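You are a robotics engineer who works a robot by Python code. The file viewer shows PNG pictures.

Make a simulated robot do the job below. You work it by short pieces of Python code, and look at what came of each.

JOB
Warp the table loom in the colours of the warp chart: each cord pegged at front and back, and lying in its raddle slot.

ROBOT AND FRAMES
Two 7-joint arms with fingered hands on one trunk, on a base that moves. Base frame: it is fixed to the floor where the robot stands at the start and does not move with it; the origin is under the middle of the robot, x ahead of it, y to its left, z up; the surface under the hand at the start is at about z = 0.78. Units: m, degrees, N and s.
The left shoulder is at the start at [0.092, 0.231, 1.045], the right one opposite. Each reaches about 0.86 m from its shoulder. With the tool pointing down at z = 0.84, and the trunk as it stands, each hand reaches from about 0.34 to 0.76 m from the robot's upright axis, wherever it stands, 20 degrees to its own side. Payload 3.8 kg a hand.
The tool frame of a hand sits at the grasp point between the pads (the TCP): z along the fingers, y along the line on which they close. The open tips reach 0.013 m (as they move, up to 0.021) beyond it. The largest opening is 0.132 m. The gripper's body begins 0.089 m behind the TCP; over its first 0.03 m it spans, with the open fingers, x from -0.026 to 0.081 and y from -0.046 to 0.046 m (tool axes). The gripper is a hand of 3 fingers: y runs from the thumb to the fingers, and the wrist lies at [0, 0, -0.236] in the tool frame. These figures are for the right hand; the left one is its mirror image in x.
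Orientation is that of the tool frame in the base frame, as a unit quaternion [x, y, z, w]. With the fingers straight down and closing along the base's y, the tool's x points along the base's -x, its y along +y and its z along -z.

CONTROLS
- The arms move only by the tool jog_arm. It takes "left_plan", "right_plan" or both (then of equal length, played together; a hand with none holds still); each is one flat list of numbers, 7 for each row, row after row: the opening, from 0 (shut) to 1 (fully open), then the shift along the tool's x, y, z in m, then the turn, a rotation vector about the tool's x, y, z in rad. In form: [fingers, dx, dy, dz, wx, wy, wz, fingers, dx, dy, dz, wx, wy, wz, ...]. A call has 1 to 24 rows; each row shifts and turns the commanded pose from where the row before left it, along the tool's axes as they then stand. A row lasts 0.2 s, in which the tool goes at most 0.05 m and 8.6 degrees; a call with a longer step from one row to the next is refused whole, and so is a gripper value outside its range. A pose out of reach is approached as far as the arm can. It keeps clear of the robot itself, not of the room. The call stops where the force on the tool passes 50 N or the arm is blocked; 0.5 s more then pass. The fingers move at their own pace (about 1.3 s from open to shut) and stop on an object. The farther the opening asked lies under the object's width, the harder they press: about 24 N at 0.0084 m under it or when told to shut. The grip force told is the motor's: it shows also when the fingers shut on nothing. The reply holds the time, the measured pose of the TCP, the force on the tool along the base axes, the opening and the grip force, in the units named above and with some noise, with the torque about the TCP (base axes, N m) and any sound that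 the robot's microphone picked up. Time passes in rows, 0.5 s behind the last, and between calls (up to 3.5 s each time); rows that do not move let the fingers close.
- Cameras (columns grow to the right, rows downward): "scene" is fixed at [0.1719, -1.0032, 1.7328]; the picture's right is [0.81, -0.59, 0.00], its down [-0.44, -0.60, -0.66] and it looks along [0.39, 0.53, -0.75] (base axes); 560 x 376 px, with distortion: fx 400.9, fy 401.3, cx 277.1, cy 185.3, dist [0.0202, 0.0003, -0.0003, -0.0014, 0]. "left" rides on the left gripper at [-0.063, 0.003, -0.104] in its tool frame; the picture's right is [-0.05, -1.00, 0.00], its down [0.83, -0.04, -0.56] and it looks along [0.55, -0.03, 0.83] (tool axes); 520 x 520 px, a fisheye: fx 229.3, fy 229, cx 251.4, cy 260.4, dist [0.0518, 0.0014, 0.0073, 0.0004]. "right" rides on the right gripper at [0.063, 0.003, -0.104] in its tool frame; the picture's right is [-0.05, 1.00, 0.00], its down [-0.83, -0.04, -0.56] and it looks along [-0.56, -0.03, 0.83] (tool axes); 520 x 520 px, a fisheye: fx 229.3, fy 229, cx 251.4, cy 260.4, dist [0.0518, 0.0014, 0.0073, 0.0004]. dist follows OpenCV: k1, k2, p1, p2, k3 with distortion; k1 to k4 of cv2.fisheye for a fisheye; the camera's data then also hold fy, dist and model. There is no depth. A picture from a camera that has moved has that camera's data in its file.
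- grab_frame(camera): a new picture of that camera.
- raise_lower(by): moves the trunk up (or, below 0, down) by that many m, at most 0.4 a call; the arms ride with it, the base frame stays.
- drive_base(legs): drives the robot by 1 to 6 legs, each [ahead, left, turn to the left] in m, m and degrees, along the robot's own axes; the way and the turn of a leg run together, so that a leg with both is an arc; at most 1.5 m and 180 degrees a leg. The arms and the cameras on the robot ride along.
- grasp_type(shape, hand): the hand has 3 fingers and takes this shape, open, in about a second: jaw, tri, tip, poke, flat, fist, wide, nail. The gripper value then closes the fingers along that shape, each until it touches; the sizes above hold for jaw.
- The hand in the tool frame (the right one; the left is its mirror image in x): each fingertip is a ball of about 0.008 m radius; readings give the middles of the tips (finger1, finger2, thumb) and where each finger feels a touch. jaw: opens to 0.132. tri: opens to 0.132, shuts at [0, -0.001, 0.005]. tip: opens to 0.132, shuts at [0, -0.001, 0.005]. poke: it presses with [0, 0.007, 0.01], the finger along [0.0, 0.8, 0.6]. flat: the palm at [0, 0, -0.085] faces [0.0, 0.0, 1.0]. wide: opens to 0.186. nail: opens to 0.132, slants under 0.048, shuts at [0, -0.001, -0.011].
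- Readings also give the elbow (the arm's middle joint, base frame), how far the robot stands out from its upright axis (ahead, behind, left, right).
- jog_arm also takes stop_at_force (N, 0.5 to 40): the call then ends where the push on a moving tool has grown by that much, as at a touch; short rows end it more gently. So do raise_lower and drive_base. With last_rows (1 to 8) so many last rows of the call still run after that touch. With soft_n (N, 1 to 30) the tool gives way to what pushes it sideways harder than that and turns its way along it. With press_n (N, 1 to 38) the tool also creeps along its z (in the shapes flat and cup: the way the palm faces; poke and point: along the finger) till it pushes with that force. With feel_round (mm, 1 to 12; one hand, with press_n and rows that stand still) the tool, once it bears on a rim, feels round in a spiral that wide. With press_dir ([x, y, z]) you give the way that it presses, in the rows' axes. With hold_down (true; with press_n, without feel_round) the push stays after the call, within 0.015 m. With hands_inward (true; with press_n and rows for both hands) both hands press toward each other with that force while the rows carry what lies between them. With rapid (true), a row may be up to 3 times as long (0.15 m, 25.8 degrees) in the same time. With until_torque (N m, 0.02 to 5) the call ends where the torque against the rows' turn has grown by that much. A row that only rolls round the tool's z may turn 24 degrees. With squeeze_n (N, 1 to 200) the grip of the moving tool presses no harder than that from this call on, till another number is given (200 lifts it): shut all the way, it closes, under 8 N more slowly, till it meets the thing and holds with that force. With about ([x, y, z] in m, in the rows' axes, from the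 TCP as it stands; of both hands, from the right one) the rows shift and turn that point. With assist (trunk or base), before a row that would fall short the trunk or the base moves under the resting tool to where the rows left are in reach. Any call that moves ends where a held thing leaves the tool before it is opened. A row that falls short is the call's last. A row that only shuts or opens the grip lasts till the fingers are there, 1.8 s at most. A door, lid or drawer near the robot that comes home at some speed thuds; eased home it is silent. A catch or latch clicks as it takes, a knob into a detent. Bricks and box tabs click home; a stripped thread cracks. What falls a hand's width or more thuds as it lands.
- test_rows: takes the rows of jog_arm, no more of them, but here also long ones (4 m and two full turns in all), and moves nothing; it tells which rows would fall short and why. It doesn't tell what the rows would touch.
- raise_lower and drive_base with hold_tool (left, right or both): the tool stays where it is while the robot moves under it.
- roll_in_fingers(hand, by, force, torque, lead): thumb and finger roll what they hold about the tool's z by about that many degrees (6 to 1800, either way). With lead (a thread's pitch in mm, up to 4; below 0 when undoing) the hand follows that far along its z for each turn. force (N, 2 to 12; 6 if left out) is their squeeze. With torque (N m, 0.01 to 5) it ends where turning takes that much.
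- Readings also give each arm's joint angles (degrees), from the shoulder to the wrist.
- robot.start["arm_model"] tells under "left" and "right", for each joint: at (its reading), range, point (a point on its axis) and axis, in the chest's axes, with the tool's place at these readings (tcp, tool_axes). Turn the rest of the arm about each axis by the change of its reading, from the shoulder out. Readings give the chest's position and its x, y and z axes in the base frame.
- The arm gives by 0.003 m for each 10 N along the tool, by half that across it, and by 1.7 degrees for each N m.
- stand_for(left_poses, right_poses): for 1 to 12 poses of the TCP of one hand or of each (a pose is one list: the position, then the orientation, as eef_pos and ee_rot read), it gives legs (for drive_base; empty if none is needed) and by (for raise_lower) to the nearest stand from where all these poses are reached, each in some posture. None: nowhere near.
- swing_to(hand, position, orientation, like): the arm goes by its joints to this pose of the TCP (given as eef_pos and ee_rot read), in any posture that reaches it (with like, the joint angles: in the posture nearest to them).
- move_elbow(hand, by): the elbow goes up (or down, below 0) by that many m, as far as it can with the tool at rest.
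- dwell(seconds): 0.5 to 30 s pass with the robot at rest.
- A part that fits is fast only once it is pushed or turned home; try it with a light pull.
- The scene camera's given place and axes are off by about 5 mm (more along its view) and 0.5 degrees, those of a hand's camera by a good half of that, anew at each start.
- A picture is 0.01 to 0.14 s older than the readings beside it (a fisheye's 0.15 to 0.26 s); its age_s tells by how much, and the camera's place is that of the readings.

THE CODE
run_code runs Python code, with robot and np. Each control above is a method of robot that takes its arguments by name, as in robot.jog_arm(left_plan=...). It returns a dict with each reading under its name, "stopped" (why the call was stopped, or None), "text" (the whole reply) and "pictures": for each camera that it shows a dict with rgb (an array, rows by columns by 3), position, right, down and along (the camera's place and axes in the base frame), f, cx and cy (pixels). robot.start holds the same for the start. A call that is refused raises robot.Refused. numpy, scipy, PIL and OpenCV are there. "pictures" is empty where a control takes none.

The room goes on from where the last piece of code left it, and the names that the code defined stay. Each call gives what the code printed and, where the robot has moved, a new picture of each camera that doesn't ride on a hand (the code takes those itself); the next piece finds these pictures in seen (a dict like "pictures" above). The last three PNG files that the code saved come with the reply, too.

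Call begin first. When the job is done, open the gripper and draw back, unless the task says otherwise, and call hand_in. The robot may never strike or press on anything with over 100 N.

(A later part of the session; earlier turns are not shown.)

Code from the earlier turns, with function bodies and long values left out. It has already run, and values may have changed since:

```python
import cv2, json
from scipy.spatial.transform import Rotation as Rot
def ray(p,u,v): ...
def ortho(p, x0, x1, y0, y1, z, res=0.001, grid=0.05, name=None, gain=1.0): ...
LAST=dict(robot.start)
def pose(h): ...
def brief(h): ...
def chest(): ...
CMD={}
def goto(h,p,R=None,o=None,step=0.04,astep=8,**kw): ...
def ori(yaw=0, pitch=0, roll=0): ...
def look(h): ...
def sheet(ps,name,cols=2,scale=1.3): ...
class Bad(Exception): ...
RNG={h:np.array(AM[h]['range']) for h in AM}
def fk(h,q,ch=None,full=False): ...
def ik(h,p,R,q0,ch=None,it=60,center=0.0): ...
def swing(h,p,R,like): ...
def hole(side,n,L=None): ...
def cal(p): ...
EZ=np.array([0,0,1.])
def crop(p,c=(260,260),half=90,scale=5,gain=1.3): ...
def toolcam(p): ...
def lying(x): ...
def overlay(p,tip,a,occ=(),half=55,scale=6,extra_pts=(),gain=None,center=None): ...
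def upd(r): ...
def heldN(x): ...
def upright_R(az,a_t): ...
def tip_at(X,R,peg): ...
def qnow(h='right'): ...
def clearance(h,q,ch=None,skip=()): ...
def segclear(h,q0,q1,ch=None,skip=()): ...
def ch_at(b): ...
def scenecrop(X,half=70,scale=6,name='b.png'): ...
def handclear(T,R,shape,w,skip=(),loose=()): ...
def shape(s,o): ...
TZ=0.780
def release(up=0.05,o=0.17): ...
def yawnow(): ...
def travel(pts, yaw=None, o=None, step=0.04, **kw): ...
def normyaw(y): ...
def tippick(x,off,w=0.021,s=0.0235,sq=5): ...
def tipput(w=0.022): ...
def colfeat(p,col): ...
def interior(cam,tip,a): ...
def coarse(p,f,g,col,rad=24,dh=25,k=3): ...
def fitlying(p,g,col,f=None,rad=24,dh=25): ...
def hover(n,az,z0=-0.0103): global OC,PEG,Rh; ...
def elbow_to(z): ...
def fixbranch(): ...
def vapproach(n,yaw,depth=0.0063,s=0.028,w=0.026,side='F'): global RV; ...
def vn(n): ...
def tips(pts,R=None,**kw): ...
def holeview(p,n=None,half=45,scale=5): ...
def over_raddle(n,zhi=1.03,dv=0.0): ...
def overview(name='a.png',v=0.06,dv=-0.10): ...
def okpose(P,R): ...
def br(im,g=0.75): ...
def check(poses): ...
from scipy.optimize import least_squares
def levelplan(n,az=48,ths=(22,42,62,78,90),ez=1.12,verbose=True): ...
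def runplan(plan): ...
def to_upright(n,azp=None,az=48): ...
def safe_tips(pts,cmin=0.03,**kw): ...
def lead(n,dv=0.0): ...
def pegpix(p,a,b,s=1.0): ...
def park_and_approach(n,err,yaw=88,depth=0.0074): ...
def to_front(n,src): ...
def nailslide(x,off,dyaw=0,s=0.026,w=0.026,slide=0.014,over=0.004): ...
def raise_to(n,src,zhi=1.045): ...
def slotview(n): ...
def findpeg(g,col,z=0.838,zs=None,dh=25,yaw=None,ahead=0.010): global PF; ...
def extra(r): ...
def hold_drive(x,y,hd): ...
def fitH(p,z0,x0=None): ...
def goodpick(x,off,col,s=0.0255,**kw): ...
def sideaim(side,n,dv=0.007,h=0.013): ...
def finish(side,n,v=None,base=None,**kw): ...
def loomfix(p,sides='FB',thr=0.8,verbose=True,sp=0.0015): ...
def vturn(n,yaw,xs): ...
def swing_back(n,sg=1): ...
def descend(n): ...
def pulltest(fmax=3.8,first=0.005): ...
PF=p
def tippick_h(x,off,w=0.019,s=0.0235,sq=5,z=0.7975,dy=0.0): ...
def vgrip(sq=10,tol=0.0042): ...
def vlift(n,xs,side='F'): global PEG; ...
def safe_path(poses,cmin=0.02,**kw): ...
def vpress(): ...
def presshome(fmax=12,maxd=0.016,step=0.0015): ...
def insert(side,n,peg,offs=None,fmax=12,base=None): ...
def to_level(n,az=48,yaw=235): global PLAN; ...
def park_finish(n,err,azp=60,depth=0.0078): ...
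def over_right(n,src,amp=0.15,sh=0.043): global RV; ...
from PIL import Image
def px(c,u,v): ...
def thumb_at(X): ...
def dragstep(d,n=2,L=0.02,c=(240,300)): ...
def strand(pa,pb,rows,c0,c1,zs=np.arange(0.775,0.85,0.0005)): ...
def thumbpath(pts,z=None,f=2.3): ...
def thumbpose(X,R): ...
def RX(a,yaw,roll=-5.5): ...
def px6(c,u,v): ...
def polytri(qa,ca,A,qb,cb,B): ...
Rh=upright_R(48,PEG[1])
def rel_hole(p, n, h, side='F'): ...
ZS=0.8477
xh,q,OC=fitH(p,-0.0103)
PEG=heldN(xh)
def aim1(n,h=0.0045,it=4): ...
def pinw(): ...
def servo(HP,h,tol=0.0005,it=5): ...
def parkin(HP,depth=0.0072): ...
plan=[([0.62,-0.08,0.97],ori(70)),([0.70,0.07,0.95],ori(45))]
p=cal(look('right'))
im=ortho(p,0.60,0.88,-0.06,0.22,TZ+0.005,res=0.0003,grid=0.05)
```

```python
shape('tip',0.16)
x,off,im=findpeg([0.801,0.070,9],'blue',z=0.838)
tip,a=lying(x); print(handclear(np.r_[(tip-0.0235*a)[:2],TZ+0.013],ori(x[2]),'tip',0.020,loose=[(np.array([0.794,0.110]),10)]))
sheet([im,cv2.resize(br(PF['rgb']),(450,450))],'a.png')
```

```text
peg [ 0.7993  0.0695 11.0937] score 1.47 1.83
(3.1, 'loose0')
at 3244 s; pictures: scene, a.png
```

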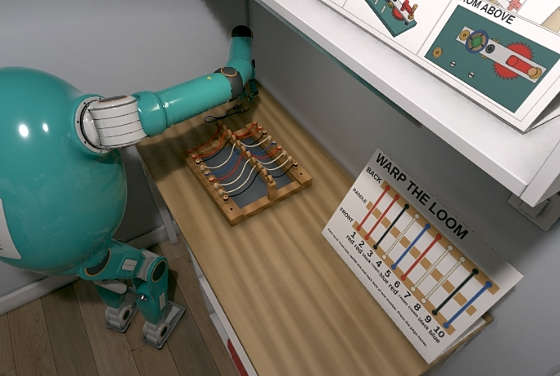

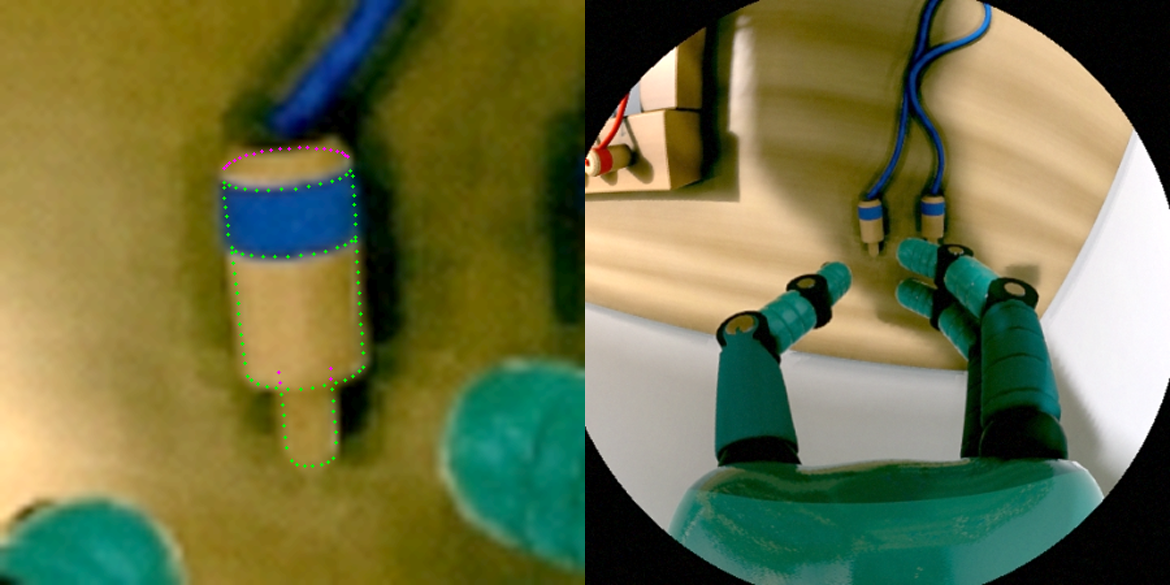

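```python
tippick(x,off,w=0.020)
P_=CMD['right'][0]; goto('right',[P_[0]-0.004,0.038,P_[2]],step=0.008); tipput()
travel([0.775,0.10,0.87]); shape('nail',0.18)
x,off,im=findpeg([0.793,0.110,11],'blue',z=0.825)
sheet([im,cv2.resize(br(PF['rgb']),(450,450))],'a.png')
```

```text
touch at 0.7939
[[0.012, 0.0137, 0.0065], [-0.0123, 0.0128, 0.006], [0.0, -0.0145, 0.0037]] [[0.0117, 0.0071, 0.0066], [-0.0107, 0.0058, 0.0075], [0.0003, -0.0064, 0.0064]] 5.0
peg [ 0.7921  0.1081 10.9786] score 1.44 1.81
at 3262 s; pictures: scene, a.png
```

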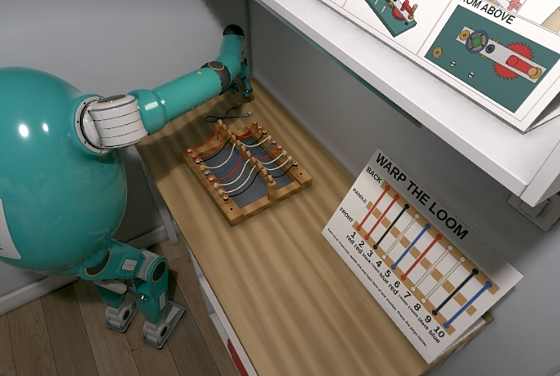

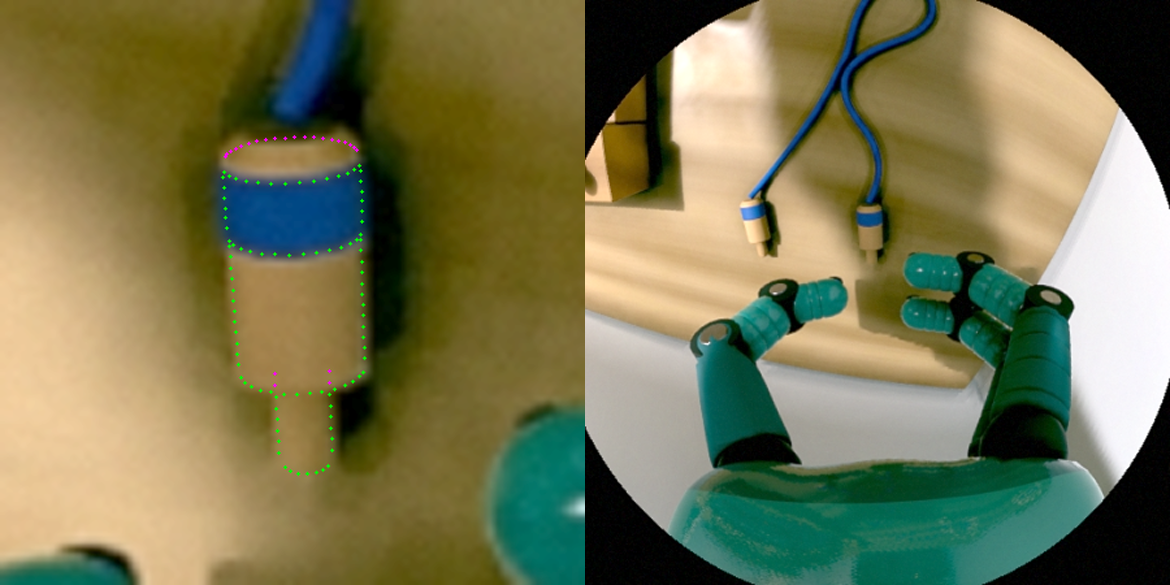

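```python
tip,a=lying(x); c=handclear(np.r_[(tip-0.0255*a)[:2],TZ-0.003],ori(x[2]),'nail',0.024,loose=[(np.array([0.795,0.038]),11)]); print(c)
if c[0]<3: raise Bad('tight')
ims0=goodpick(x,off,'blue')
sheet(ims0,'a.png',cols=1,scale=1.5)
print(ori(235,62).apply([0,0,1]),ori(235,62).apply([1,0,0]))
plan=[([0.76,0.09,0.90],ori(30)),([0.68,0.08,0.98],ori(100)),([0.60,0.07,1.02],ori(170)),([0.52,0.05,1.04],ori(235)),([0.49,0.04,1.10],ori(235,30)),([0.47,0.03,1.17],ori(235,62))]
check(plan)
```

```text
(10.9, 'loose0')
touch at 0.7777 [None, None, [0.0007, -0.0212, -0.0028]]
[[0.0123, 0.0126, -0.0113], [-0.012, 0.012, -0.011], [0.0, -0.0152, -0.012]] [[0.0099, 0.0073, -0.0088], [-0.0115, 0.0073, -0.0098], [0.0, -0.0098, -0.0101]] 5.7
[[0.0123, 0.0126, -0.0113], [-0.012, 0.012, -0.011], [0.0, -0.0152, -0.012]] [[0.01, 0.0059, -0.0114], [-0.0109, 0.0068, -0.0116], [0.0, -0.0075, -0.0115]] 6.2 0.0108
in hand [  0.4  -0.9 -10.5] [-1.3 -1. ] score 1.16
[ 0.5064  0.7233 -0.4695] [0.2693 0.3846 0.8829]
right hand would fall short: row 9 (row 9: joint 4, 6 at its end (1 is at the shoulder); short by 0.073 m and 32.0 degrees; the last pose is in reach with the trunk moved
[0.76 0.09 0.9 ] [  87.   48.  -57.   67. -100.   95.  128.] 0.0 (0.106, 'lwall/knuckle')
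[0.68 0.08 0.98] [ 91.  56. -55.  90. -92. 102.  75.] 0.0 (0.132, 'shelf/fore')
[0.6  0.07 1.02] [ 93.  58. -52. 106. -85. 106.  21.] 0.0 (0.092, 'shelf/fore')
[0.52 0.05 1.04] [ 93.  57. -46. 120. -78. 109. -27.] 0.0 (0.072, 'shelf/fore')
[0.49 0.04 1.1 ] [ 96.  66. -34. 144. -86. 101. -13.] 0.005 (0.047, 'shelf/fore')
[0.47 0.03 1.17] [ 90.  68. -12. 144. -99. 104.  -4.] 0.1271 (0.005, 'shelf/fore')
at 3269 s; pictures: scene, a.png
```

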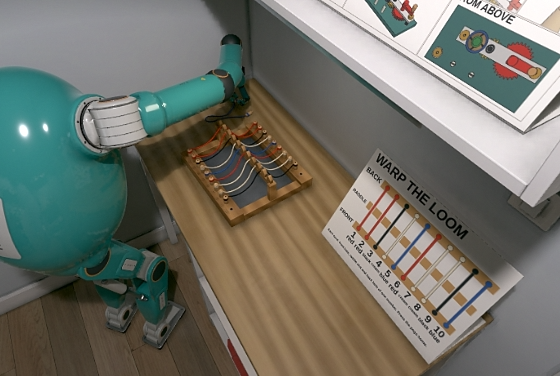

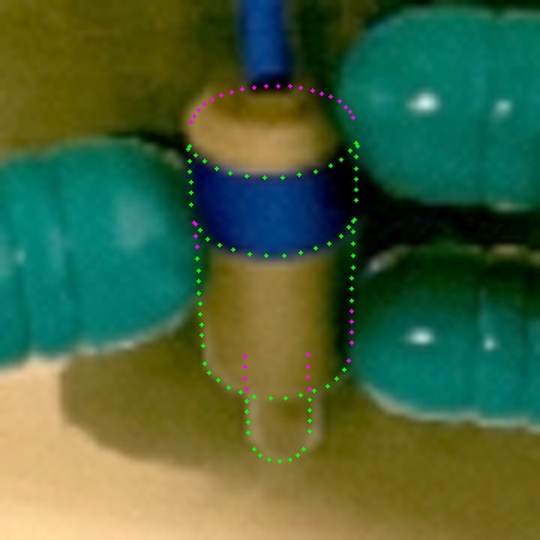

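```python
plan=[([0.76,0.09,0.90],ori(30)),([0.72,0.08,0.98],ori(100)),([0.69,0.08,1.02],ori(170)),([0.68,0.08,1.04],ori(235)),([0.68,0.08,1.11],ori(235,32)),([0.68,0.07,1.19],ori(235,62)),([0.68,0.05,1.25],ori(235,80))]
check(plan)
q=qnow()
for P_,R_ in plan: q,e=ik('right',np.array(P_),R_,q)
ch=ch_at(np.array([0.073,-0.045,14.7]))
plan2=[([0.68,0.05,1.25],ori(235,80)),([0.60,0.0,1.25],ori(235,80)),([0.54,-0.08,1.25],ori(235,80)),([0.52,-0.2,1.25],ori(235,80)),([0.52,-0.35,1.25],ori(225,80)),([0.51,-0.47,1.22],ori(215,70)),([0.50,-0.50,1.13],ori(215,45)),([0.50,-0.48,1.04],ori(225,15)),([0.50,-0.44,0.96],ori(235))]
for P_,R_ in plan2:
    q,e=ik('right',np.array(P_),R_,q,ch); print(P_,q.round(),round(e,4),clearance('right',q,ch))
print(RNG['right'])
```

```text
every row is in reach
[0.76 0.09 0.9 ] [  87.   48.  -57.   67. -100.   95.  128.] 0.0 (0.106, 'lwall/knuckle')
[0.72 0.08 0.98] [ 92.  54. -56.  80. -93. 102.  67.] 0.0 (0.131, 'lwall/fore')
[0.69 0.08 1.02] [ 95.  56. -55.  86. -89. 105.   3.] 0.0 (0.092, 'shelf/fore')
[0.68 0.08 1.04] [ 97.  56. -54.  87. -88. 107. -60.] 0.0 (0.072, 'shelf/fore')
[0.68 0.08 1.11] [ 90.  73. -42. 113. -96.  87. -51.] 0.0 (0.038, 'shelf/fore')
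[0.68 0.07 1.19] [  77.   88.  -29.  130. -110.   61.  -41.] 0.0 (0.047, 'shelf/fore')
[0.68 0.05 1.25] [  64.  100.  -19.  135. -126.   42.  -26.] 0.0 (0.046, 'shelf/cam')
[0.68, 0.05, 1.25] [  85.   63.  -36.  111. -122.   45.  -54.] 0.0 (0.046, 'shelf/cam')
[0.6, 0.0, 1.25] [  78.   75.  -27.  130. -122.   49.  -43.] 0.0 (0.046, 'shelf/cam')
[0.54, -0.08, 1.25] [  37.  105.   10.  140. -110.   27.  -37.] 0.0 (0.046, 'shelf/cam')
[0.52, -0.2, 1.25] [ 14.  73.  52. 137. -79.  57. -78.] 0.0 (0.046, 'shelf/cam')
[0.52, -0.35, 1.25] [  7.  62.  74. 126. -71.  76. -93.] 0.0 (0.046, 'shelf/cam')
[0.51, -0.47, 1.22] [  -1.   62.   86.  113.  -73.   92. -101.] 0.0 (0.061, 'shelf/cam')
[0.5, -0.5, 1.13] [ -11.   66.   81.  110.  -77.  103. -106.] 0.0 (0.06, 'shelf/fore')
[0.5, -0.48, 1.04] [ -17.   78.   63.  111.  -82.  107. -110.] 0.0 (0.08, 'shelf/fore')
[0.5, -0.44, 0.96] [ -17.   88.   41.  117.  -86.   98. -109.] 0.0 (0.116, 'raddle/tip')
[[ -66.  170.]
 [ -23.  147.]
 [-147.  147.]
 [   2.  144.]
 [-164.  164.]
 [-115.  115.]
 [-172.  172.]]
at 3269 s; pictures: scene
```

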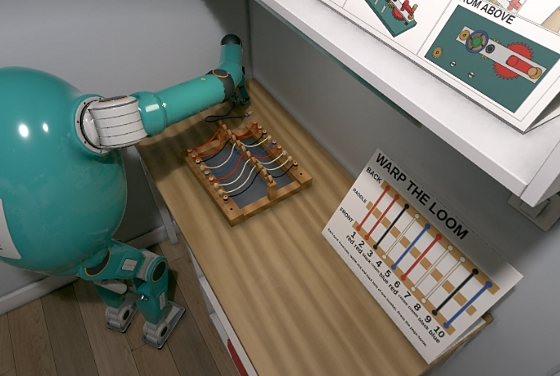

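```python
q=np.array([85,63,-36,111,-122,45,-54.])
plan2=[([0.68,-0.08,1.25],ori(235,80)),([0.68,-0.2,1.25],ori(235,80)),([0.68,-0.33,1.25],ori(235,80)),([0.66,-0.44,1.25],ori(235,80)),([0.58,-0.48,1.20],ori(235,65)),([0.53,-0.50,1.13],ori(235,45)),([0.51,-0.48,1.04],ori(235,15)),([0.50,-0.44,0.96],ori(235))]
for P_,R_ in plan2:
    q,e=ik('right',np.array(P_),R_,q,ch); print(P_,q.round(),round(e,4),clearance('right',q,ch))
safe_path(plan[:6],cmin=0.025,step=0.015,astep=6)
print(LAST.get('right_touch'),LAST['right_grip_force'])
upd(robot.dwell(seconds=1.5))
scenecrop([0.68,0.07,0.95],80,5)
p=cal(look('right')); Image.fromarray(br(p['rgb'])).resize((780,780)).save('a.png')
```

```text
[0.68, -0.08, 1.25] [ 70.  87. -27. 115. -94.  31. -73.] 0.0 (0.046, 'shelf/cam')
[0.68, -0.2, 1.25] [  19.  103.   15.  107.  -40.   26. -123.] 0.0 (0.046, 'shelf/cam')
[0.68, -0.33, 1.25] [   9.   88.   37.   93.  -45.   53. -130.] 0.0 (0.046, 'shelf/cam')
[0.66, -0.44, 1.25] [   7.   84.   48.   76.  -44.   73. -138.] 0.0 (0.046, 'shelf/cam')
[0.58, -0.48, 1.2] [ -10.   79.   68.   83.  -53.   88. -134.] 0.0 (0.048, 'shelf/fore')
[0.53, -0.5, 1.13] [ -21.   77.   73.   92.  -62.   97. -133.] 0.0 (0.051, 'shelf/fore')
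[0.51, -0.48, 1.04] [ -31.   84.   66.  106.  -75.   98. -123.] 0.0 (0.08, 'shelf/fore')
[0.5, -0.44, 0.96] [ -35.   94.   52.  116.  -82.   89. -110.] 0.0 (0.116, 'raddle/tip')
[  87.   48.  -57.   66. -100.   94.  128.] (0.116, 'lwall/fore')
[ 92.  54. -56.  80. -93. 101.  68.] (0.131, 'lwall/fore')
[ 97.  57. -58.  86. -88. 103.   3.] (0.094, 'shelf/fore')
[101.  58. -62.  87. -84. 102. -60.] (0.073, 'shelf/fore')
[ 95.  76. -50. 114. -94.  81. -50.] (0.041, 'shelf/fore')
[  86.   93.  -41.  130. -111.   56.  -38.] (0.05, 'shelf/fore')
[[0.0104, 0.0062, -0.0112], [-0.0109, 0.0052, -0.0111], [-0.0006, -0.0078, -0.0103]] 5.9
at 3287 s; pictures: scene, b.png, a.png
```

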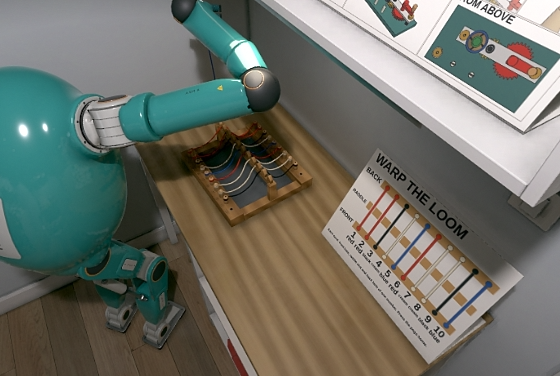

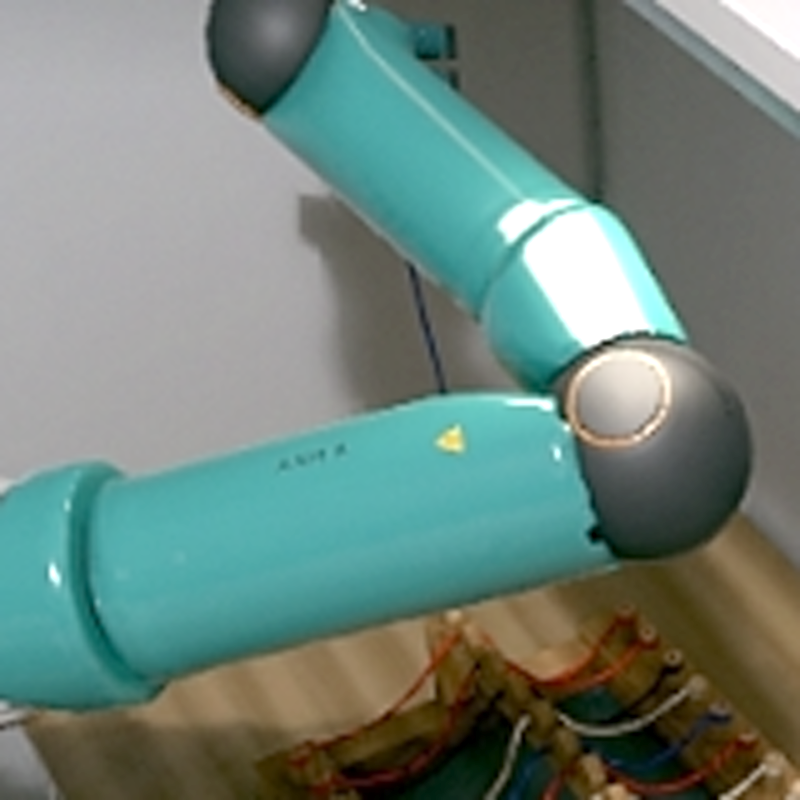

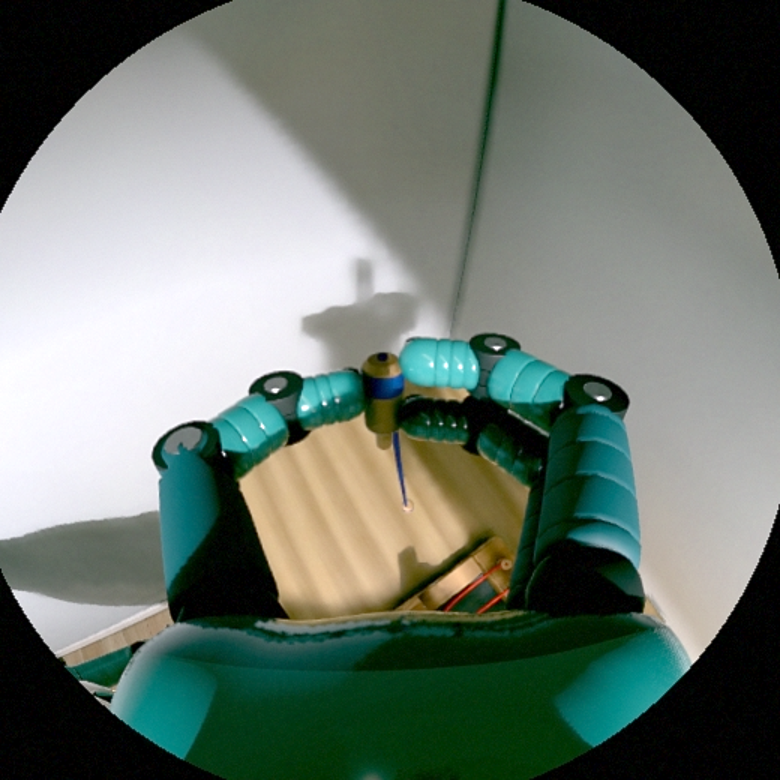

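```python
safe_path(plan[6:],cmin=0.025,step=0.012,astep=5)
hold_drive(0.073,-0.045,14.7)
print(LAST.get('right_touch'),LAST['right_grip_force'],qnow().round(),pose('right')[0])
upd(robot.dwell(seconds=2))
scenecrop([0.68,0.05,0.95],80,5)
p=cal(look('right')); Image.fromarray(br(p['rgb'])).resize((780,780)).save('a.png')
```

```text
[  76.  104.  -35.  136. -130.   39.  -21.] (0.049, 'shelf/cam')
base [0.0789, -0.0478, 14.8] (0.078, 'lwall/upper') (0.049, 'shelf/cam')
[[0.0099, 0.0059, -0.0111], [-0.0115, 0.0053, -0.0115], [0.0, -0.0077, -0.0096]] 6.0 [  92.   69.  -48.  112. -124.   38.  -45.] [0.6802 0.051  1.2471]
at 3299 s; pictures: scene, b.png, a.png
```

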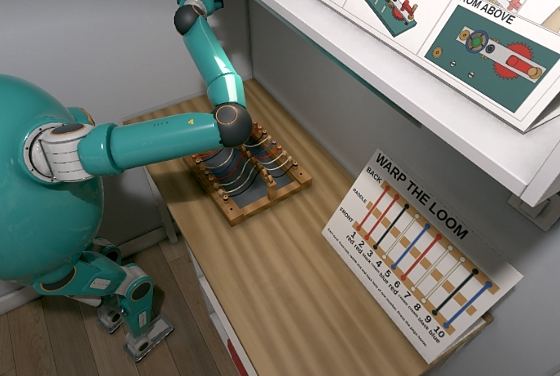

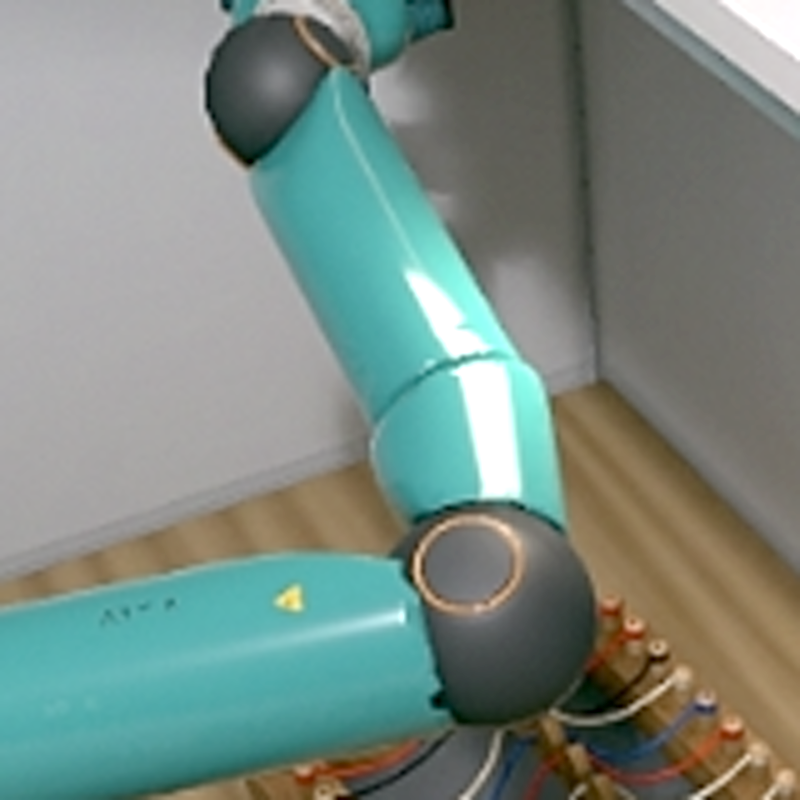

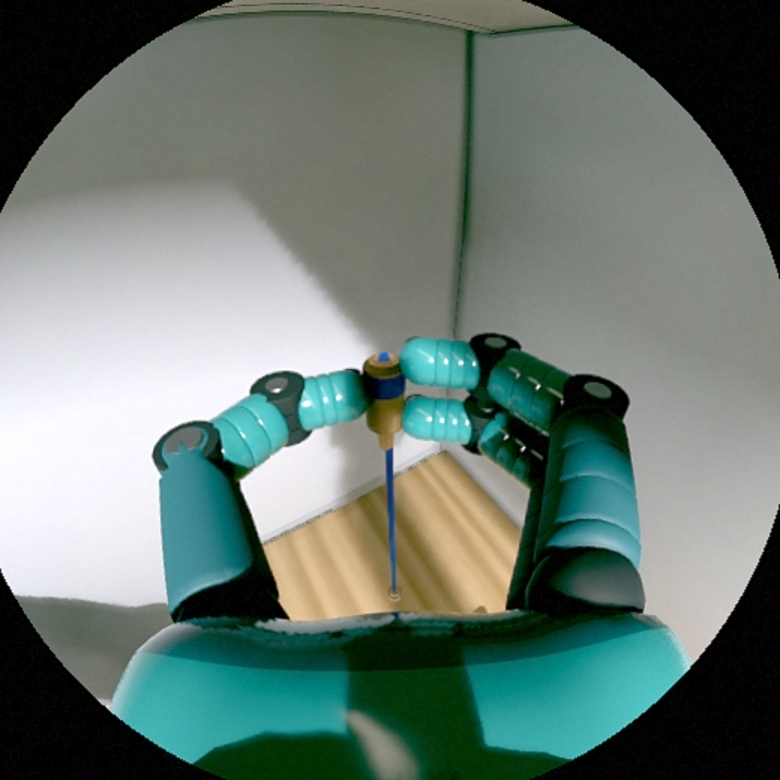

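```python
root=p['tcp'][0]+p['tcp'][1].apply([0.015,0,-0.0105]); w=ray(p,394/1.5,597/1.5); 
t=((root-p['position'])[:2]@w[:2])/(w[:2]@w[:2]); X=p['position']+t*w; print(root,X)
plan2=[([0.685,-0.03,1.255],ori(235,80)),([0.685,-0.12,1.255],ori(235,80)),([0.68,-0.22,1.255],ori(235,80)),([0.68,-0.33,1.255],ori(235,80)),([0.67,-0.43,1.255],ori(235,80))]
check(plan2)
if X[2]>0.90:
    safe_path(plan2,cmin=0.025,step=0.010,astep=5)
    print(LAST.get('right_touch'),LAST['right_grip_force'])
    upd(robot.dwell(seconds=1.5)); scenecrop([0.66,-0.40,0.95],80,5)
```

```text
[0.6759 0.0447 1.2635] [0.6756 0.0449 0.9297]
every row is in reach
[ 0.685 -0.03   1.255] [  89.   84.  -48.  114. -105.   28.  -59.] 0.0 (0.041, 'shelf/cam')
[ 0.685 -0.12   1.255] [ 81. 100. -46. 114. -67.  20. -94.] 0.0 (0.041, 'shelf/cam')
[ 0.68  -0.22   1.255] [  63.  116.  -40.  108.   -3.   25. -155.] 0.0 (0.041, 'shelf/cam')
[ 0.68  -0.33   1.255] [  69.  123.  -56.   95.   13.   45. -172.] 0.0001 (0.041, 'shelf/cam')
[ 0.67  -0.43   1.255] [  84.  122.  -75.   79.    9.   62. -172.] 0.0019 (0.041, 'shelf/cam')
[  88.   84.  -46.  114. -106.   29.  -59.] (0.041, 'shelf/cam')
[ 77.  99. -41. 113. -68.  20. -94.] (0.041, 'shelf/cam')
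[  60.  117.  -38.  108.    0.   25. -157.] (0.041, 'shelf/cam')
[  67.  124.  -55.   95.   15.   45. -173.] (0.041, 'shelf/cam')
[  82.  123.  -73.   79.   10.   63. -173.] (0.04, 'shelf/cam')
[[0.0092, 0.0059, -0.0108], [-0.0109, 0.0063, -0.0101], [0.0003, -0.0079, -0.0095]] 4.5
at 3319 s; pictures: scene, b.png
```

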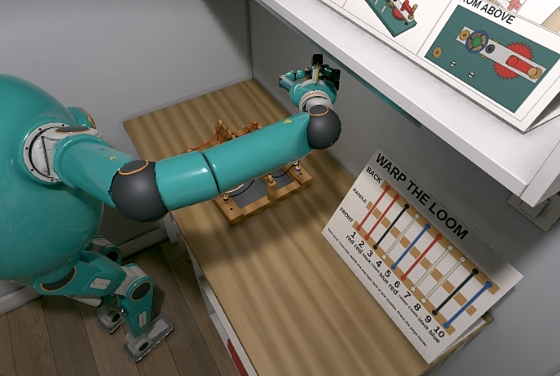

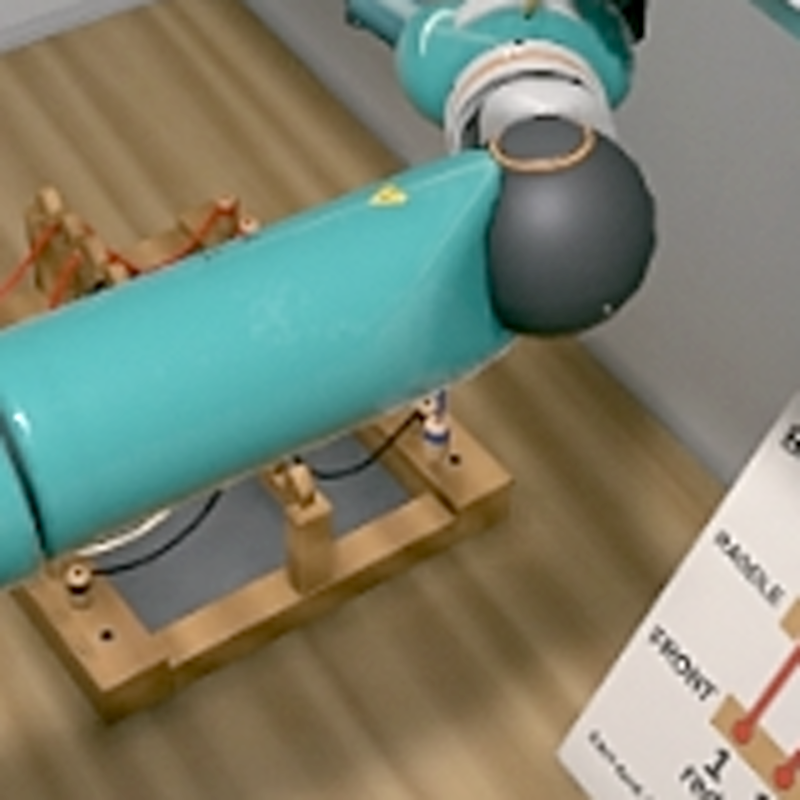

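```python
plan3=[([0.63,-0.46,1.245],ori(215,78)),([0.55,-0.49,1.21],ori(195,66)),([0.485,-0.515,1.16],ori(190,52)),([0.485,-0.515,1.14],ori(190,46)),([0.505,-0.475,1.10],ori(192,34)),([0.515,-0.44,1.04],ori(198,14)),([0.51,-0.42,0.98],ori(205))]
check(plan3)
```

```text
right hand would fall short: row 2, 3, 4, 5, 6 (row 2: joint 2 at its end (1 is at the shoulder); short by 0.06 m and 15.0 degrees; another posture of the arm reaches the
[ 0.63  -0.46   1.245] [  82.  141.  -78.  102.   13.   39. -172.] 0.0001 (0.048, 'shelf/cam')
[ 0.55 -0.49  1.21] [  91.  147.  -78.  124.  -32.   29. -124.] 0.1239 (0.07, 'shelf/fore')
[ 0.485 -0.515  1.16 ] [133. 147. -84. 128. -75.  72. -92.] 0.1256 (0.037, 'shelf/fore')
[ 0.485 -0.515  1.14 ] [145. 147. -88. 127. -82.  86. -88.] 0.0903 (0.034, 'shelf/fore')
[ 0.505 -0.475  1.1  ] [137. 147. -94. 127. -82.  84. -81.] 0.0159 (0.053, 'shelf/fore')
[ 0.515 -0.44   1.04 ] [ 131.  133. -103.  123.  -80.   87.  -78.] 0.0 (0.079, 'shelf/fore')
[ 0.51 -0.42  0.98] [ 127.  122. -112.  120.  -80.   86.  -79.] 0.0 (0.112, 'raddle/tip')
at 3321 s; pictures: scene
```

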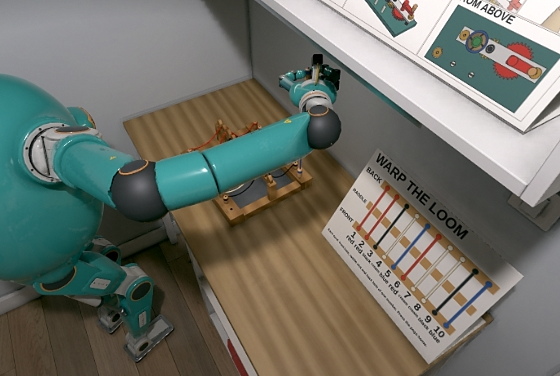

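```python
print(LAST['right_elbow'])
elbow_to(LAST['right_elbow'][2]-0.12); print(LAST['right_elbow'],qnow().round(),clearance('right',qnow()),LAST['right_grip_force'])
plan3=[([0.63,-0.46,1.245],ori(230,78)),([0.55,-0.49,1.21],ori(225,66)),([0.485,-0.515,1.16],ori(220,52)),([0.485,-0.515,1.14],ori(220,46)),([0.505,-0.475,1.10],ori(220,34)),([0.515,-0.44,1.04],ori(222,14)),([0.51,-0.42,0.98],ori(225))]
check(plan3)
```

```text
[0.2465, -0.5606, 1.2755]
right hand out of reach, approached as far as the arm can: row 1
[0.2608, -0.571, 1.1864] [ 166.  127. -128.   78.  -29.   66. -150.] (0.041, 'shelf/cam') 4.5
right hand would fall short: row 3, 4, 5 (row 3: joint 2 at its end (1 is at the shoulder); short by 0.072 m and 12.0 degrees; another posture of the arm reaches the last
[ 0.63  -0.46   1.245] [ 161.  136. -115.   85.  -40.   68. -141.] 0.0 (0.048, 'shelf/cam')
[ 0.55 -0.49  1.21] [ 149.  146.  -98.   96.  -50.   78. -131.] 0.0 (0.042, 'shelf/fore')
[ 0.485 -0.515  1.16 ] [ 140.  147.  -90.  105.  -56.   86. -127.] 0.0529 (0.023, 'shelf/fore')
[ 0.485 -0.515  1.14 ] [ 135.  147.  -91.  106.  -58.   86. -127.] 0.0419 (0.03, 'shelf/fore')
[ 0.505 -0.475  1.1  ] [ 130.  146.  -94.  113.  -64.   83. -118.] 0.0001 (0.052, 'shelf/fore')
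[ 0.515 -0.44   1.04 ] [ 122.  132.  -97.  118.  -72.   84. -107.] 0.0 (0.079, 'shelf/fore')
[ 0.51 -0.42  0.98] [ 117.  121. -103.  120.  -78.   84. -100.] 0.0 (0.112, 'raddle/tip')
at 3324 s; pictures: scene
```

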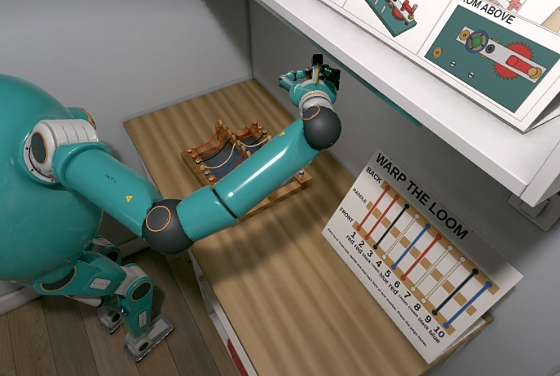

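```python
plan3=[([0.63,-0.46,1.245],ori(230,78)),([0.565,-0.485,1.205],ori(228,66)),([0.53,-0.50,1.16],ori(228,54)),([0.53,-0.50,1.135],ori(228,48)),([0.55,-0.465,1.10],ori(226,36)),([0.545,-0.44,1.04],ori(226,14)),([0.52,-0.42,0.98],ori(230))]
check(plan3)
```

```text
every row is in reach
[ 0.63  -0.46   1.245] [ 161.  136. -115.   85.  -40.   68. -141.] 0.0 (0.048, 'shelf/cam')
[ 0.565 -0.485  1.205] [ 151.  143. -102.   93.  -48.   79. -135.] 0.0 (0.047, 'shelf/fore')
[ 0.53 -0.5   1.16] [ 145.  146.  -99.   97.  -54.   86. -135.] 0.0 (0.049, 'shelf/fore')
[ 0.53  -0.5    1.135] [ 143.  145. -100.   98.  -57.   86. -134.] 0.0 (0.055, 'shelf/fore')
[ 0.55  -0.465  1.1  ] [ 138.  139. -103.  106.  -64.   82. -124.] 0.0 (0.057, 'shelf/fore')
[ 0.545 -0.44   1.04 ] [ 129.  127. -105.  111.  -73.   85. -112.] 0.0 (0.079, 'shelf/fore')
[ 0.52 -0.42  0.98] [ 124.  120. -110.  118.  -79.   85. -105.] 0.0 (0.105, 'raddle/tip')
at 3328 s; pictures: scene
```

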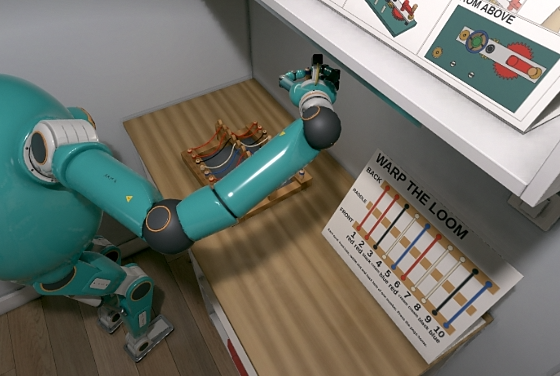

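```python
safe_path(plan3[:3],cmin=0.025,step=0.008,astep=4)
upd(robot.dwell(seconds=3))
safe_path(plan3[3:],cmin=0.025,step=0.008,astep=4)
print(LAST.get('right_touch'),LAST['right_grip_force'],LAST['right_elbow'])
scenecrop([0.53,-0.44,0.85],70,6)
p=cal(look('right')); Image.fromarray(br(p['rgb'])).resize((780,780)).save('a.png')
```

```text
[ 150.  134. -111.   86.  -32.   66. -146.] (0.047, 'shelf/cam')
[ 139.  143.  -99.   94.  -41.   74. -139.] (0.046, 'shelf/fore')
[ 132.  145.  -96.   97.  -46.   80. -140.] (0.049, 'shelf/fore')
[ 130.  144.  -96.   98.  -49.   80. -139.] (0.054, 'shelf/fore')
[ 124.  138.  -96.  106.  -58.   76. -127.] (0.056, 'shelf/fore')
[ 115.  127.  -94.  112.  -69.   80. -113.] (0.079, 'shelf/fore')
[ 108.  120.  -96.  119.  -76.   82. -106.] (0.116, 'shelf/fore')
[[0.0094, 0.0058, -0.0108], [-0.0111, 0.0062, -0.0105], [-0.0005, -0.0081, -0.0102]] 4.0 [0.257, -0.5634, 1.2517]
at 3347 s; pictures: scene, b.png, a.png
```

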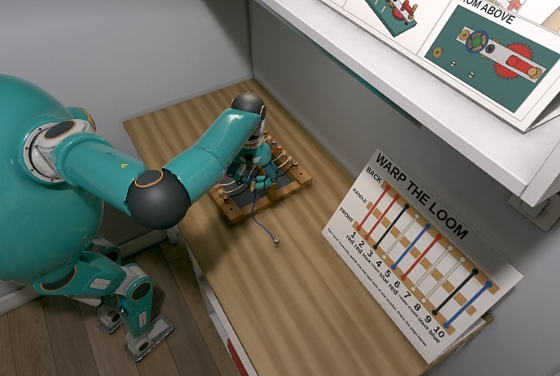

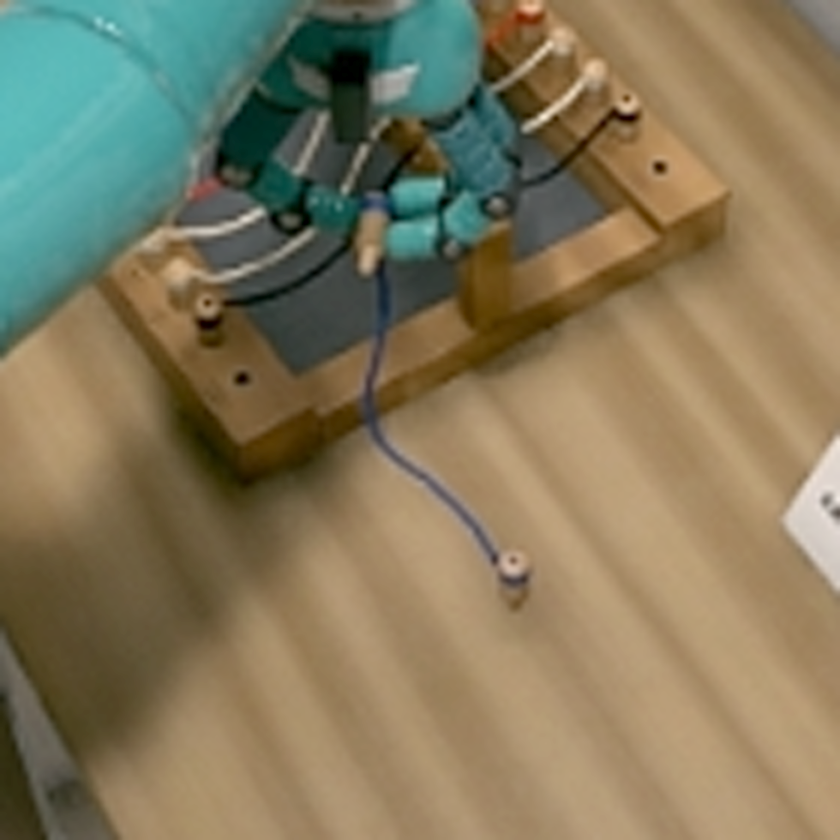

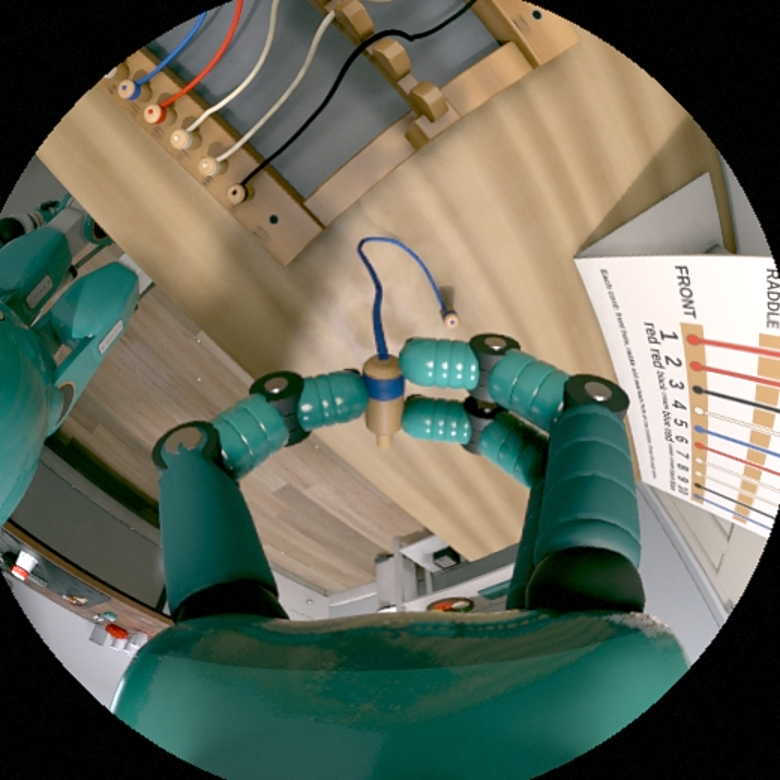

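```python
Pq=np.array([0.49,-0.38,0.96]); Rq=ori(235)
safe_path([(Pq,Rq)],step=0.012)
q0=qnow(); qs=[]
for q1t in (85,60,42):
    sol=least_squares(lambda q:np.r_[(fk('right',q)[0]-Pq)*3000,Rot.from_matrix(Rq.as_matrix()@fk('right',q)[1].T).as_rotvec()*1000,(q[0]-q1t)],qs[-1] if qs else q0).x
    qp=qs[-1] if qs else q0; dev=np.array([fk('right',qp+t*(sol-qp))[0]-Pq for t in np.linspace(0,1,7)])
    print(sol.round(),np.abs(dev).max(0).round(3),segclear('right',qp,sol),fk('right',sol,None,True)[2][3].round(3)); qs.append(sol)
for q in qs: swing('right',Pq,Rq,q)
brief('right'); print(LAST.get('right_touch'))
```

```text
[ 109.  119.  -98.  129.  -79.   79. -100.] (0.131, 'shelf/fore')
[  85.  119.  -76.  129.  -76.   75. -101.] [0.002 0.001 0.002] (0.108, 'raddle/knuckle') [ 0.262 -0.559  1.268]
[  60.  121.  -53.  128.  -72.   70. -103.] [0.    0.002 0.   ] (0.108, 'raddle/knuckle') [ 0.262 -0.549  1.291]
[  42.  125.  -38.  127.  -67.   64. -105.] [0.    0.001 0.   ] (0.095, 'shelf/fore') [ 0.263 -0.534  1.315]
right p [ 0.4898 -0.3802  0.9598] z [ 0.001 -0.002 -1.   ] y [ 0.819 -0.573  0.002] F [0.3, 0.5, -0.6] w 0.0096 g 4.4 q [43.1, 124.5, -39.0, 127.1, -67.9, 65.0, -104.7] elb [0.263, -0.5372, 1.3125]
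[[0.0092, 0.0068, -0.0113], [-0.0106, 0.0048, -0.011], [-0.0002, -0.008, -0.0108]]
at 3353 s; pictures: scene
```

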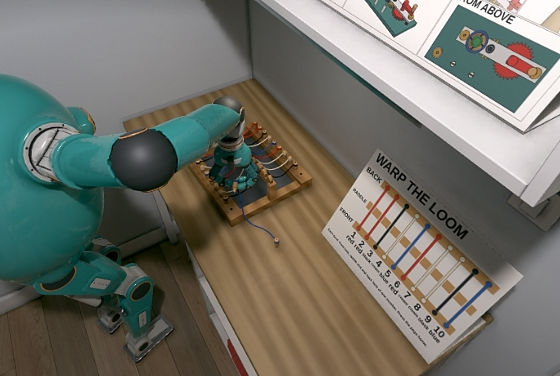

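```python
def hover10(n=10):
    global PEG,Rh,OC,ZS
    PEG=heldN([0,-0.001,-0.0103,-3,0]); Rh=upright_R(48,PEG[1])
    goto('right',tip_at(hole('F',n)+0.042*EZ,Rh,PEG),Rh,step=0.02)
    p=look('right'); xh,q,OC=fitH(p,-0.0103); PEG=heldN(xh); im0=overlay(q,*PEG,OC,half=45,scale=4)
    Rh=upright_R(48,PEG[1]); print(handclear(tip_at(hole('F',n)-0.003*EZ,Rh,PEG),Rh,'nail',0.02))
    goto('right',tip_at(hole('F',n)+0.009*EZ,Rh,PEG),Rh,step=0.012,stop_at_force=3)
    p=look('right'); xh,q,OC=fitH(p,-0.0103); PEG=heldN(xh)
    Hs=[]
    for k in range(3):
        p=look('right'); tw=p['tcp'][0]+p['tcp'][1].apply(PEG[0]); e=rel_hole(p,n,tw[2]-hole('F',n)[2]); print(None if e is None else (e*1000).round(1))
        if e is not None: Hs.append(tw-e)
    sheet([im0,overlay(toolcam(p),*PEG,OC,half=45,scale=4),cv2.resize(crop(p,(255,290),135,1,1.2),(360,360))],'a.png',cols=3,scale=1.4)
    if not Hs: raise Bad('no hole')
    print(np.mean(Hs,0).round(4)); return np.mean(Hs,0)
travel([[0.47,-0.36,0.915]],235,step=0.02)
to_level(10); print(LAST.get('right_touch'),LAST['right_grip_force'])
HP=hover10()
```

```text
ez 1.17 [[25.0, 130.0, -45.0, 139.0, -90.0, 19.0, -86.0], [15.0, 133.0, -57.0, 137.0, -101.0, -20.0, -88.0], [5.0, 123.0, -60.0, 128.0, -109.0, -47.0, -91.0], [3.0, 111.0, -62.0, 121.0, -112.0, -62.0, -95.0], [6.0, 100.0, -65.0, 114.0, -114.0, -71.0, -97.0]]
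right p [ 0.4869 -0.3352  0.8834] z [0.668 0.744 0.001] y [ 0.744 -0.668  0.001] F [-1.3, 0.4, -0.6] w 0.0091 g 4.5 q [5.3, 100.2, -64.7, 114.3, -114.6, -71.4, -97.0] elb [0.2799, -0.5767, 1.1703]
[[0.0094, 0.0055, -0.0092], [-0.0115, 0.005, -0.0093], [-0.0003, -0.0079, -0.0099]] 4.5
in hand [  0.3  -0.5 -10.2] [-3.7  0.2] score 1.58
(3.9, 'fbeam')
in hand [  0.4  -0.5 -10.3] [-3.3  0.1] score 1.43
[-0.6  2.1  9.1]
[-0.7  2.1  9.1]
[-0.7  2.1  9.1]
[ 0.4883 -0.3356  0.8211]
at 3369 s; pictures: scene, a.png
```

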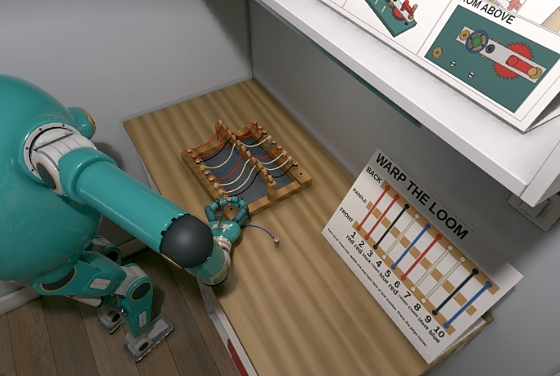

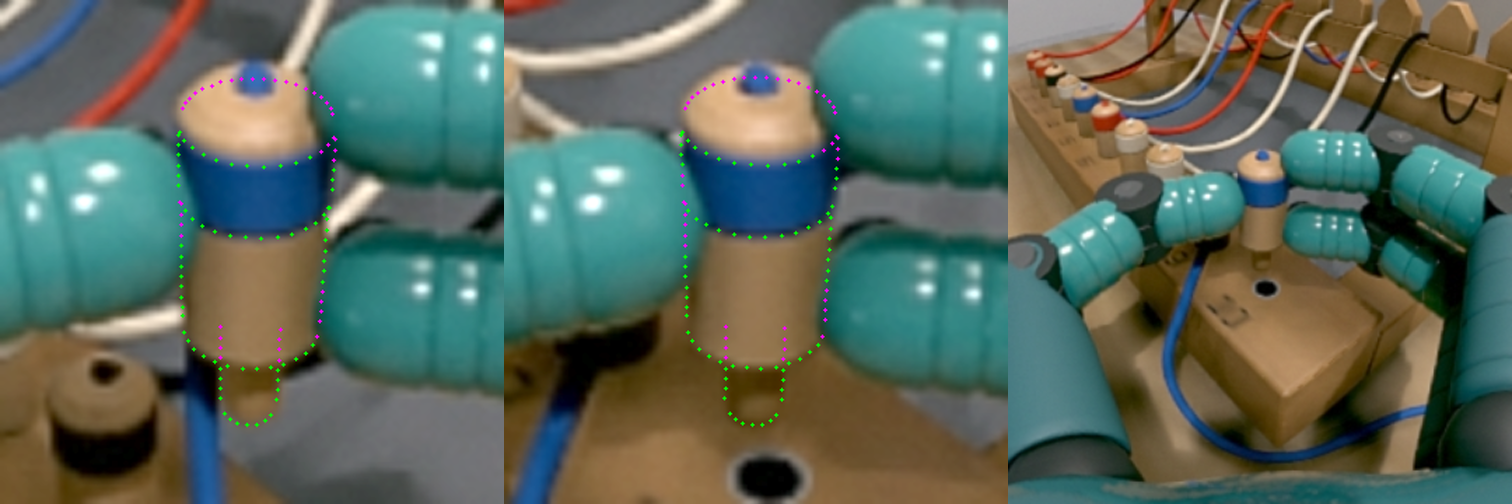

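```python
e=servo(HP,0.002,it=7); p0=look('right')
if np.hypot(*e[:2])>0.0011: raise Bad('aim')
res,e=parkin(HP)
p=look('right'); print(LAST['right_fingertips'],LAST['right_grip_force'])
sheet([crop(q,(255,275),45,5,1.2) for q in (p0,p)],'a.png',scale=1.2)
```

```text
e [-0.7  2.1  9.1]
  e [-0.6  0.3  1.5]
  e [-0.8 -0.7  1.8]
  e [-0.1  0.4  2.4]
force
[-0.1  0.4  2.4] F[ 0.4  0.3 -0. ]
[0.7 0.4 1.9] F[ 0.2  0.4 -0.2]
[ 0.2 -1.9  0.7] F[ 0.3 -0.6 -0.1]
[-0.4  0.1 -0.7] F[ 0.1 -0.   0.4]
[ 0.1 -0.3 -2.1] F[ 0.6 -0.6  0.8]
[ 0.7  0.1 -3.4] F[ 0.4 -0.5  2.8]
[-0.3 -0.6 -4.3] F[ 0.3 -1.1  3.8]
[-1.5 -0.4 -5.4] F[ 0.  -1.4  4.5]
[-1.5 -0.3 -5.6] F[ 0.1 -1.1  5.2]
[[0.0116, 0.0112, -0.0117], [-0.0118, 0.0119, -0.0106], [-0.0004, -0.0144, -0.0119]] 5.5
at 3384 s; pictures: scene, a.png
```

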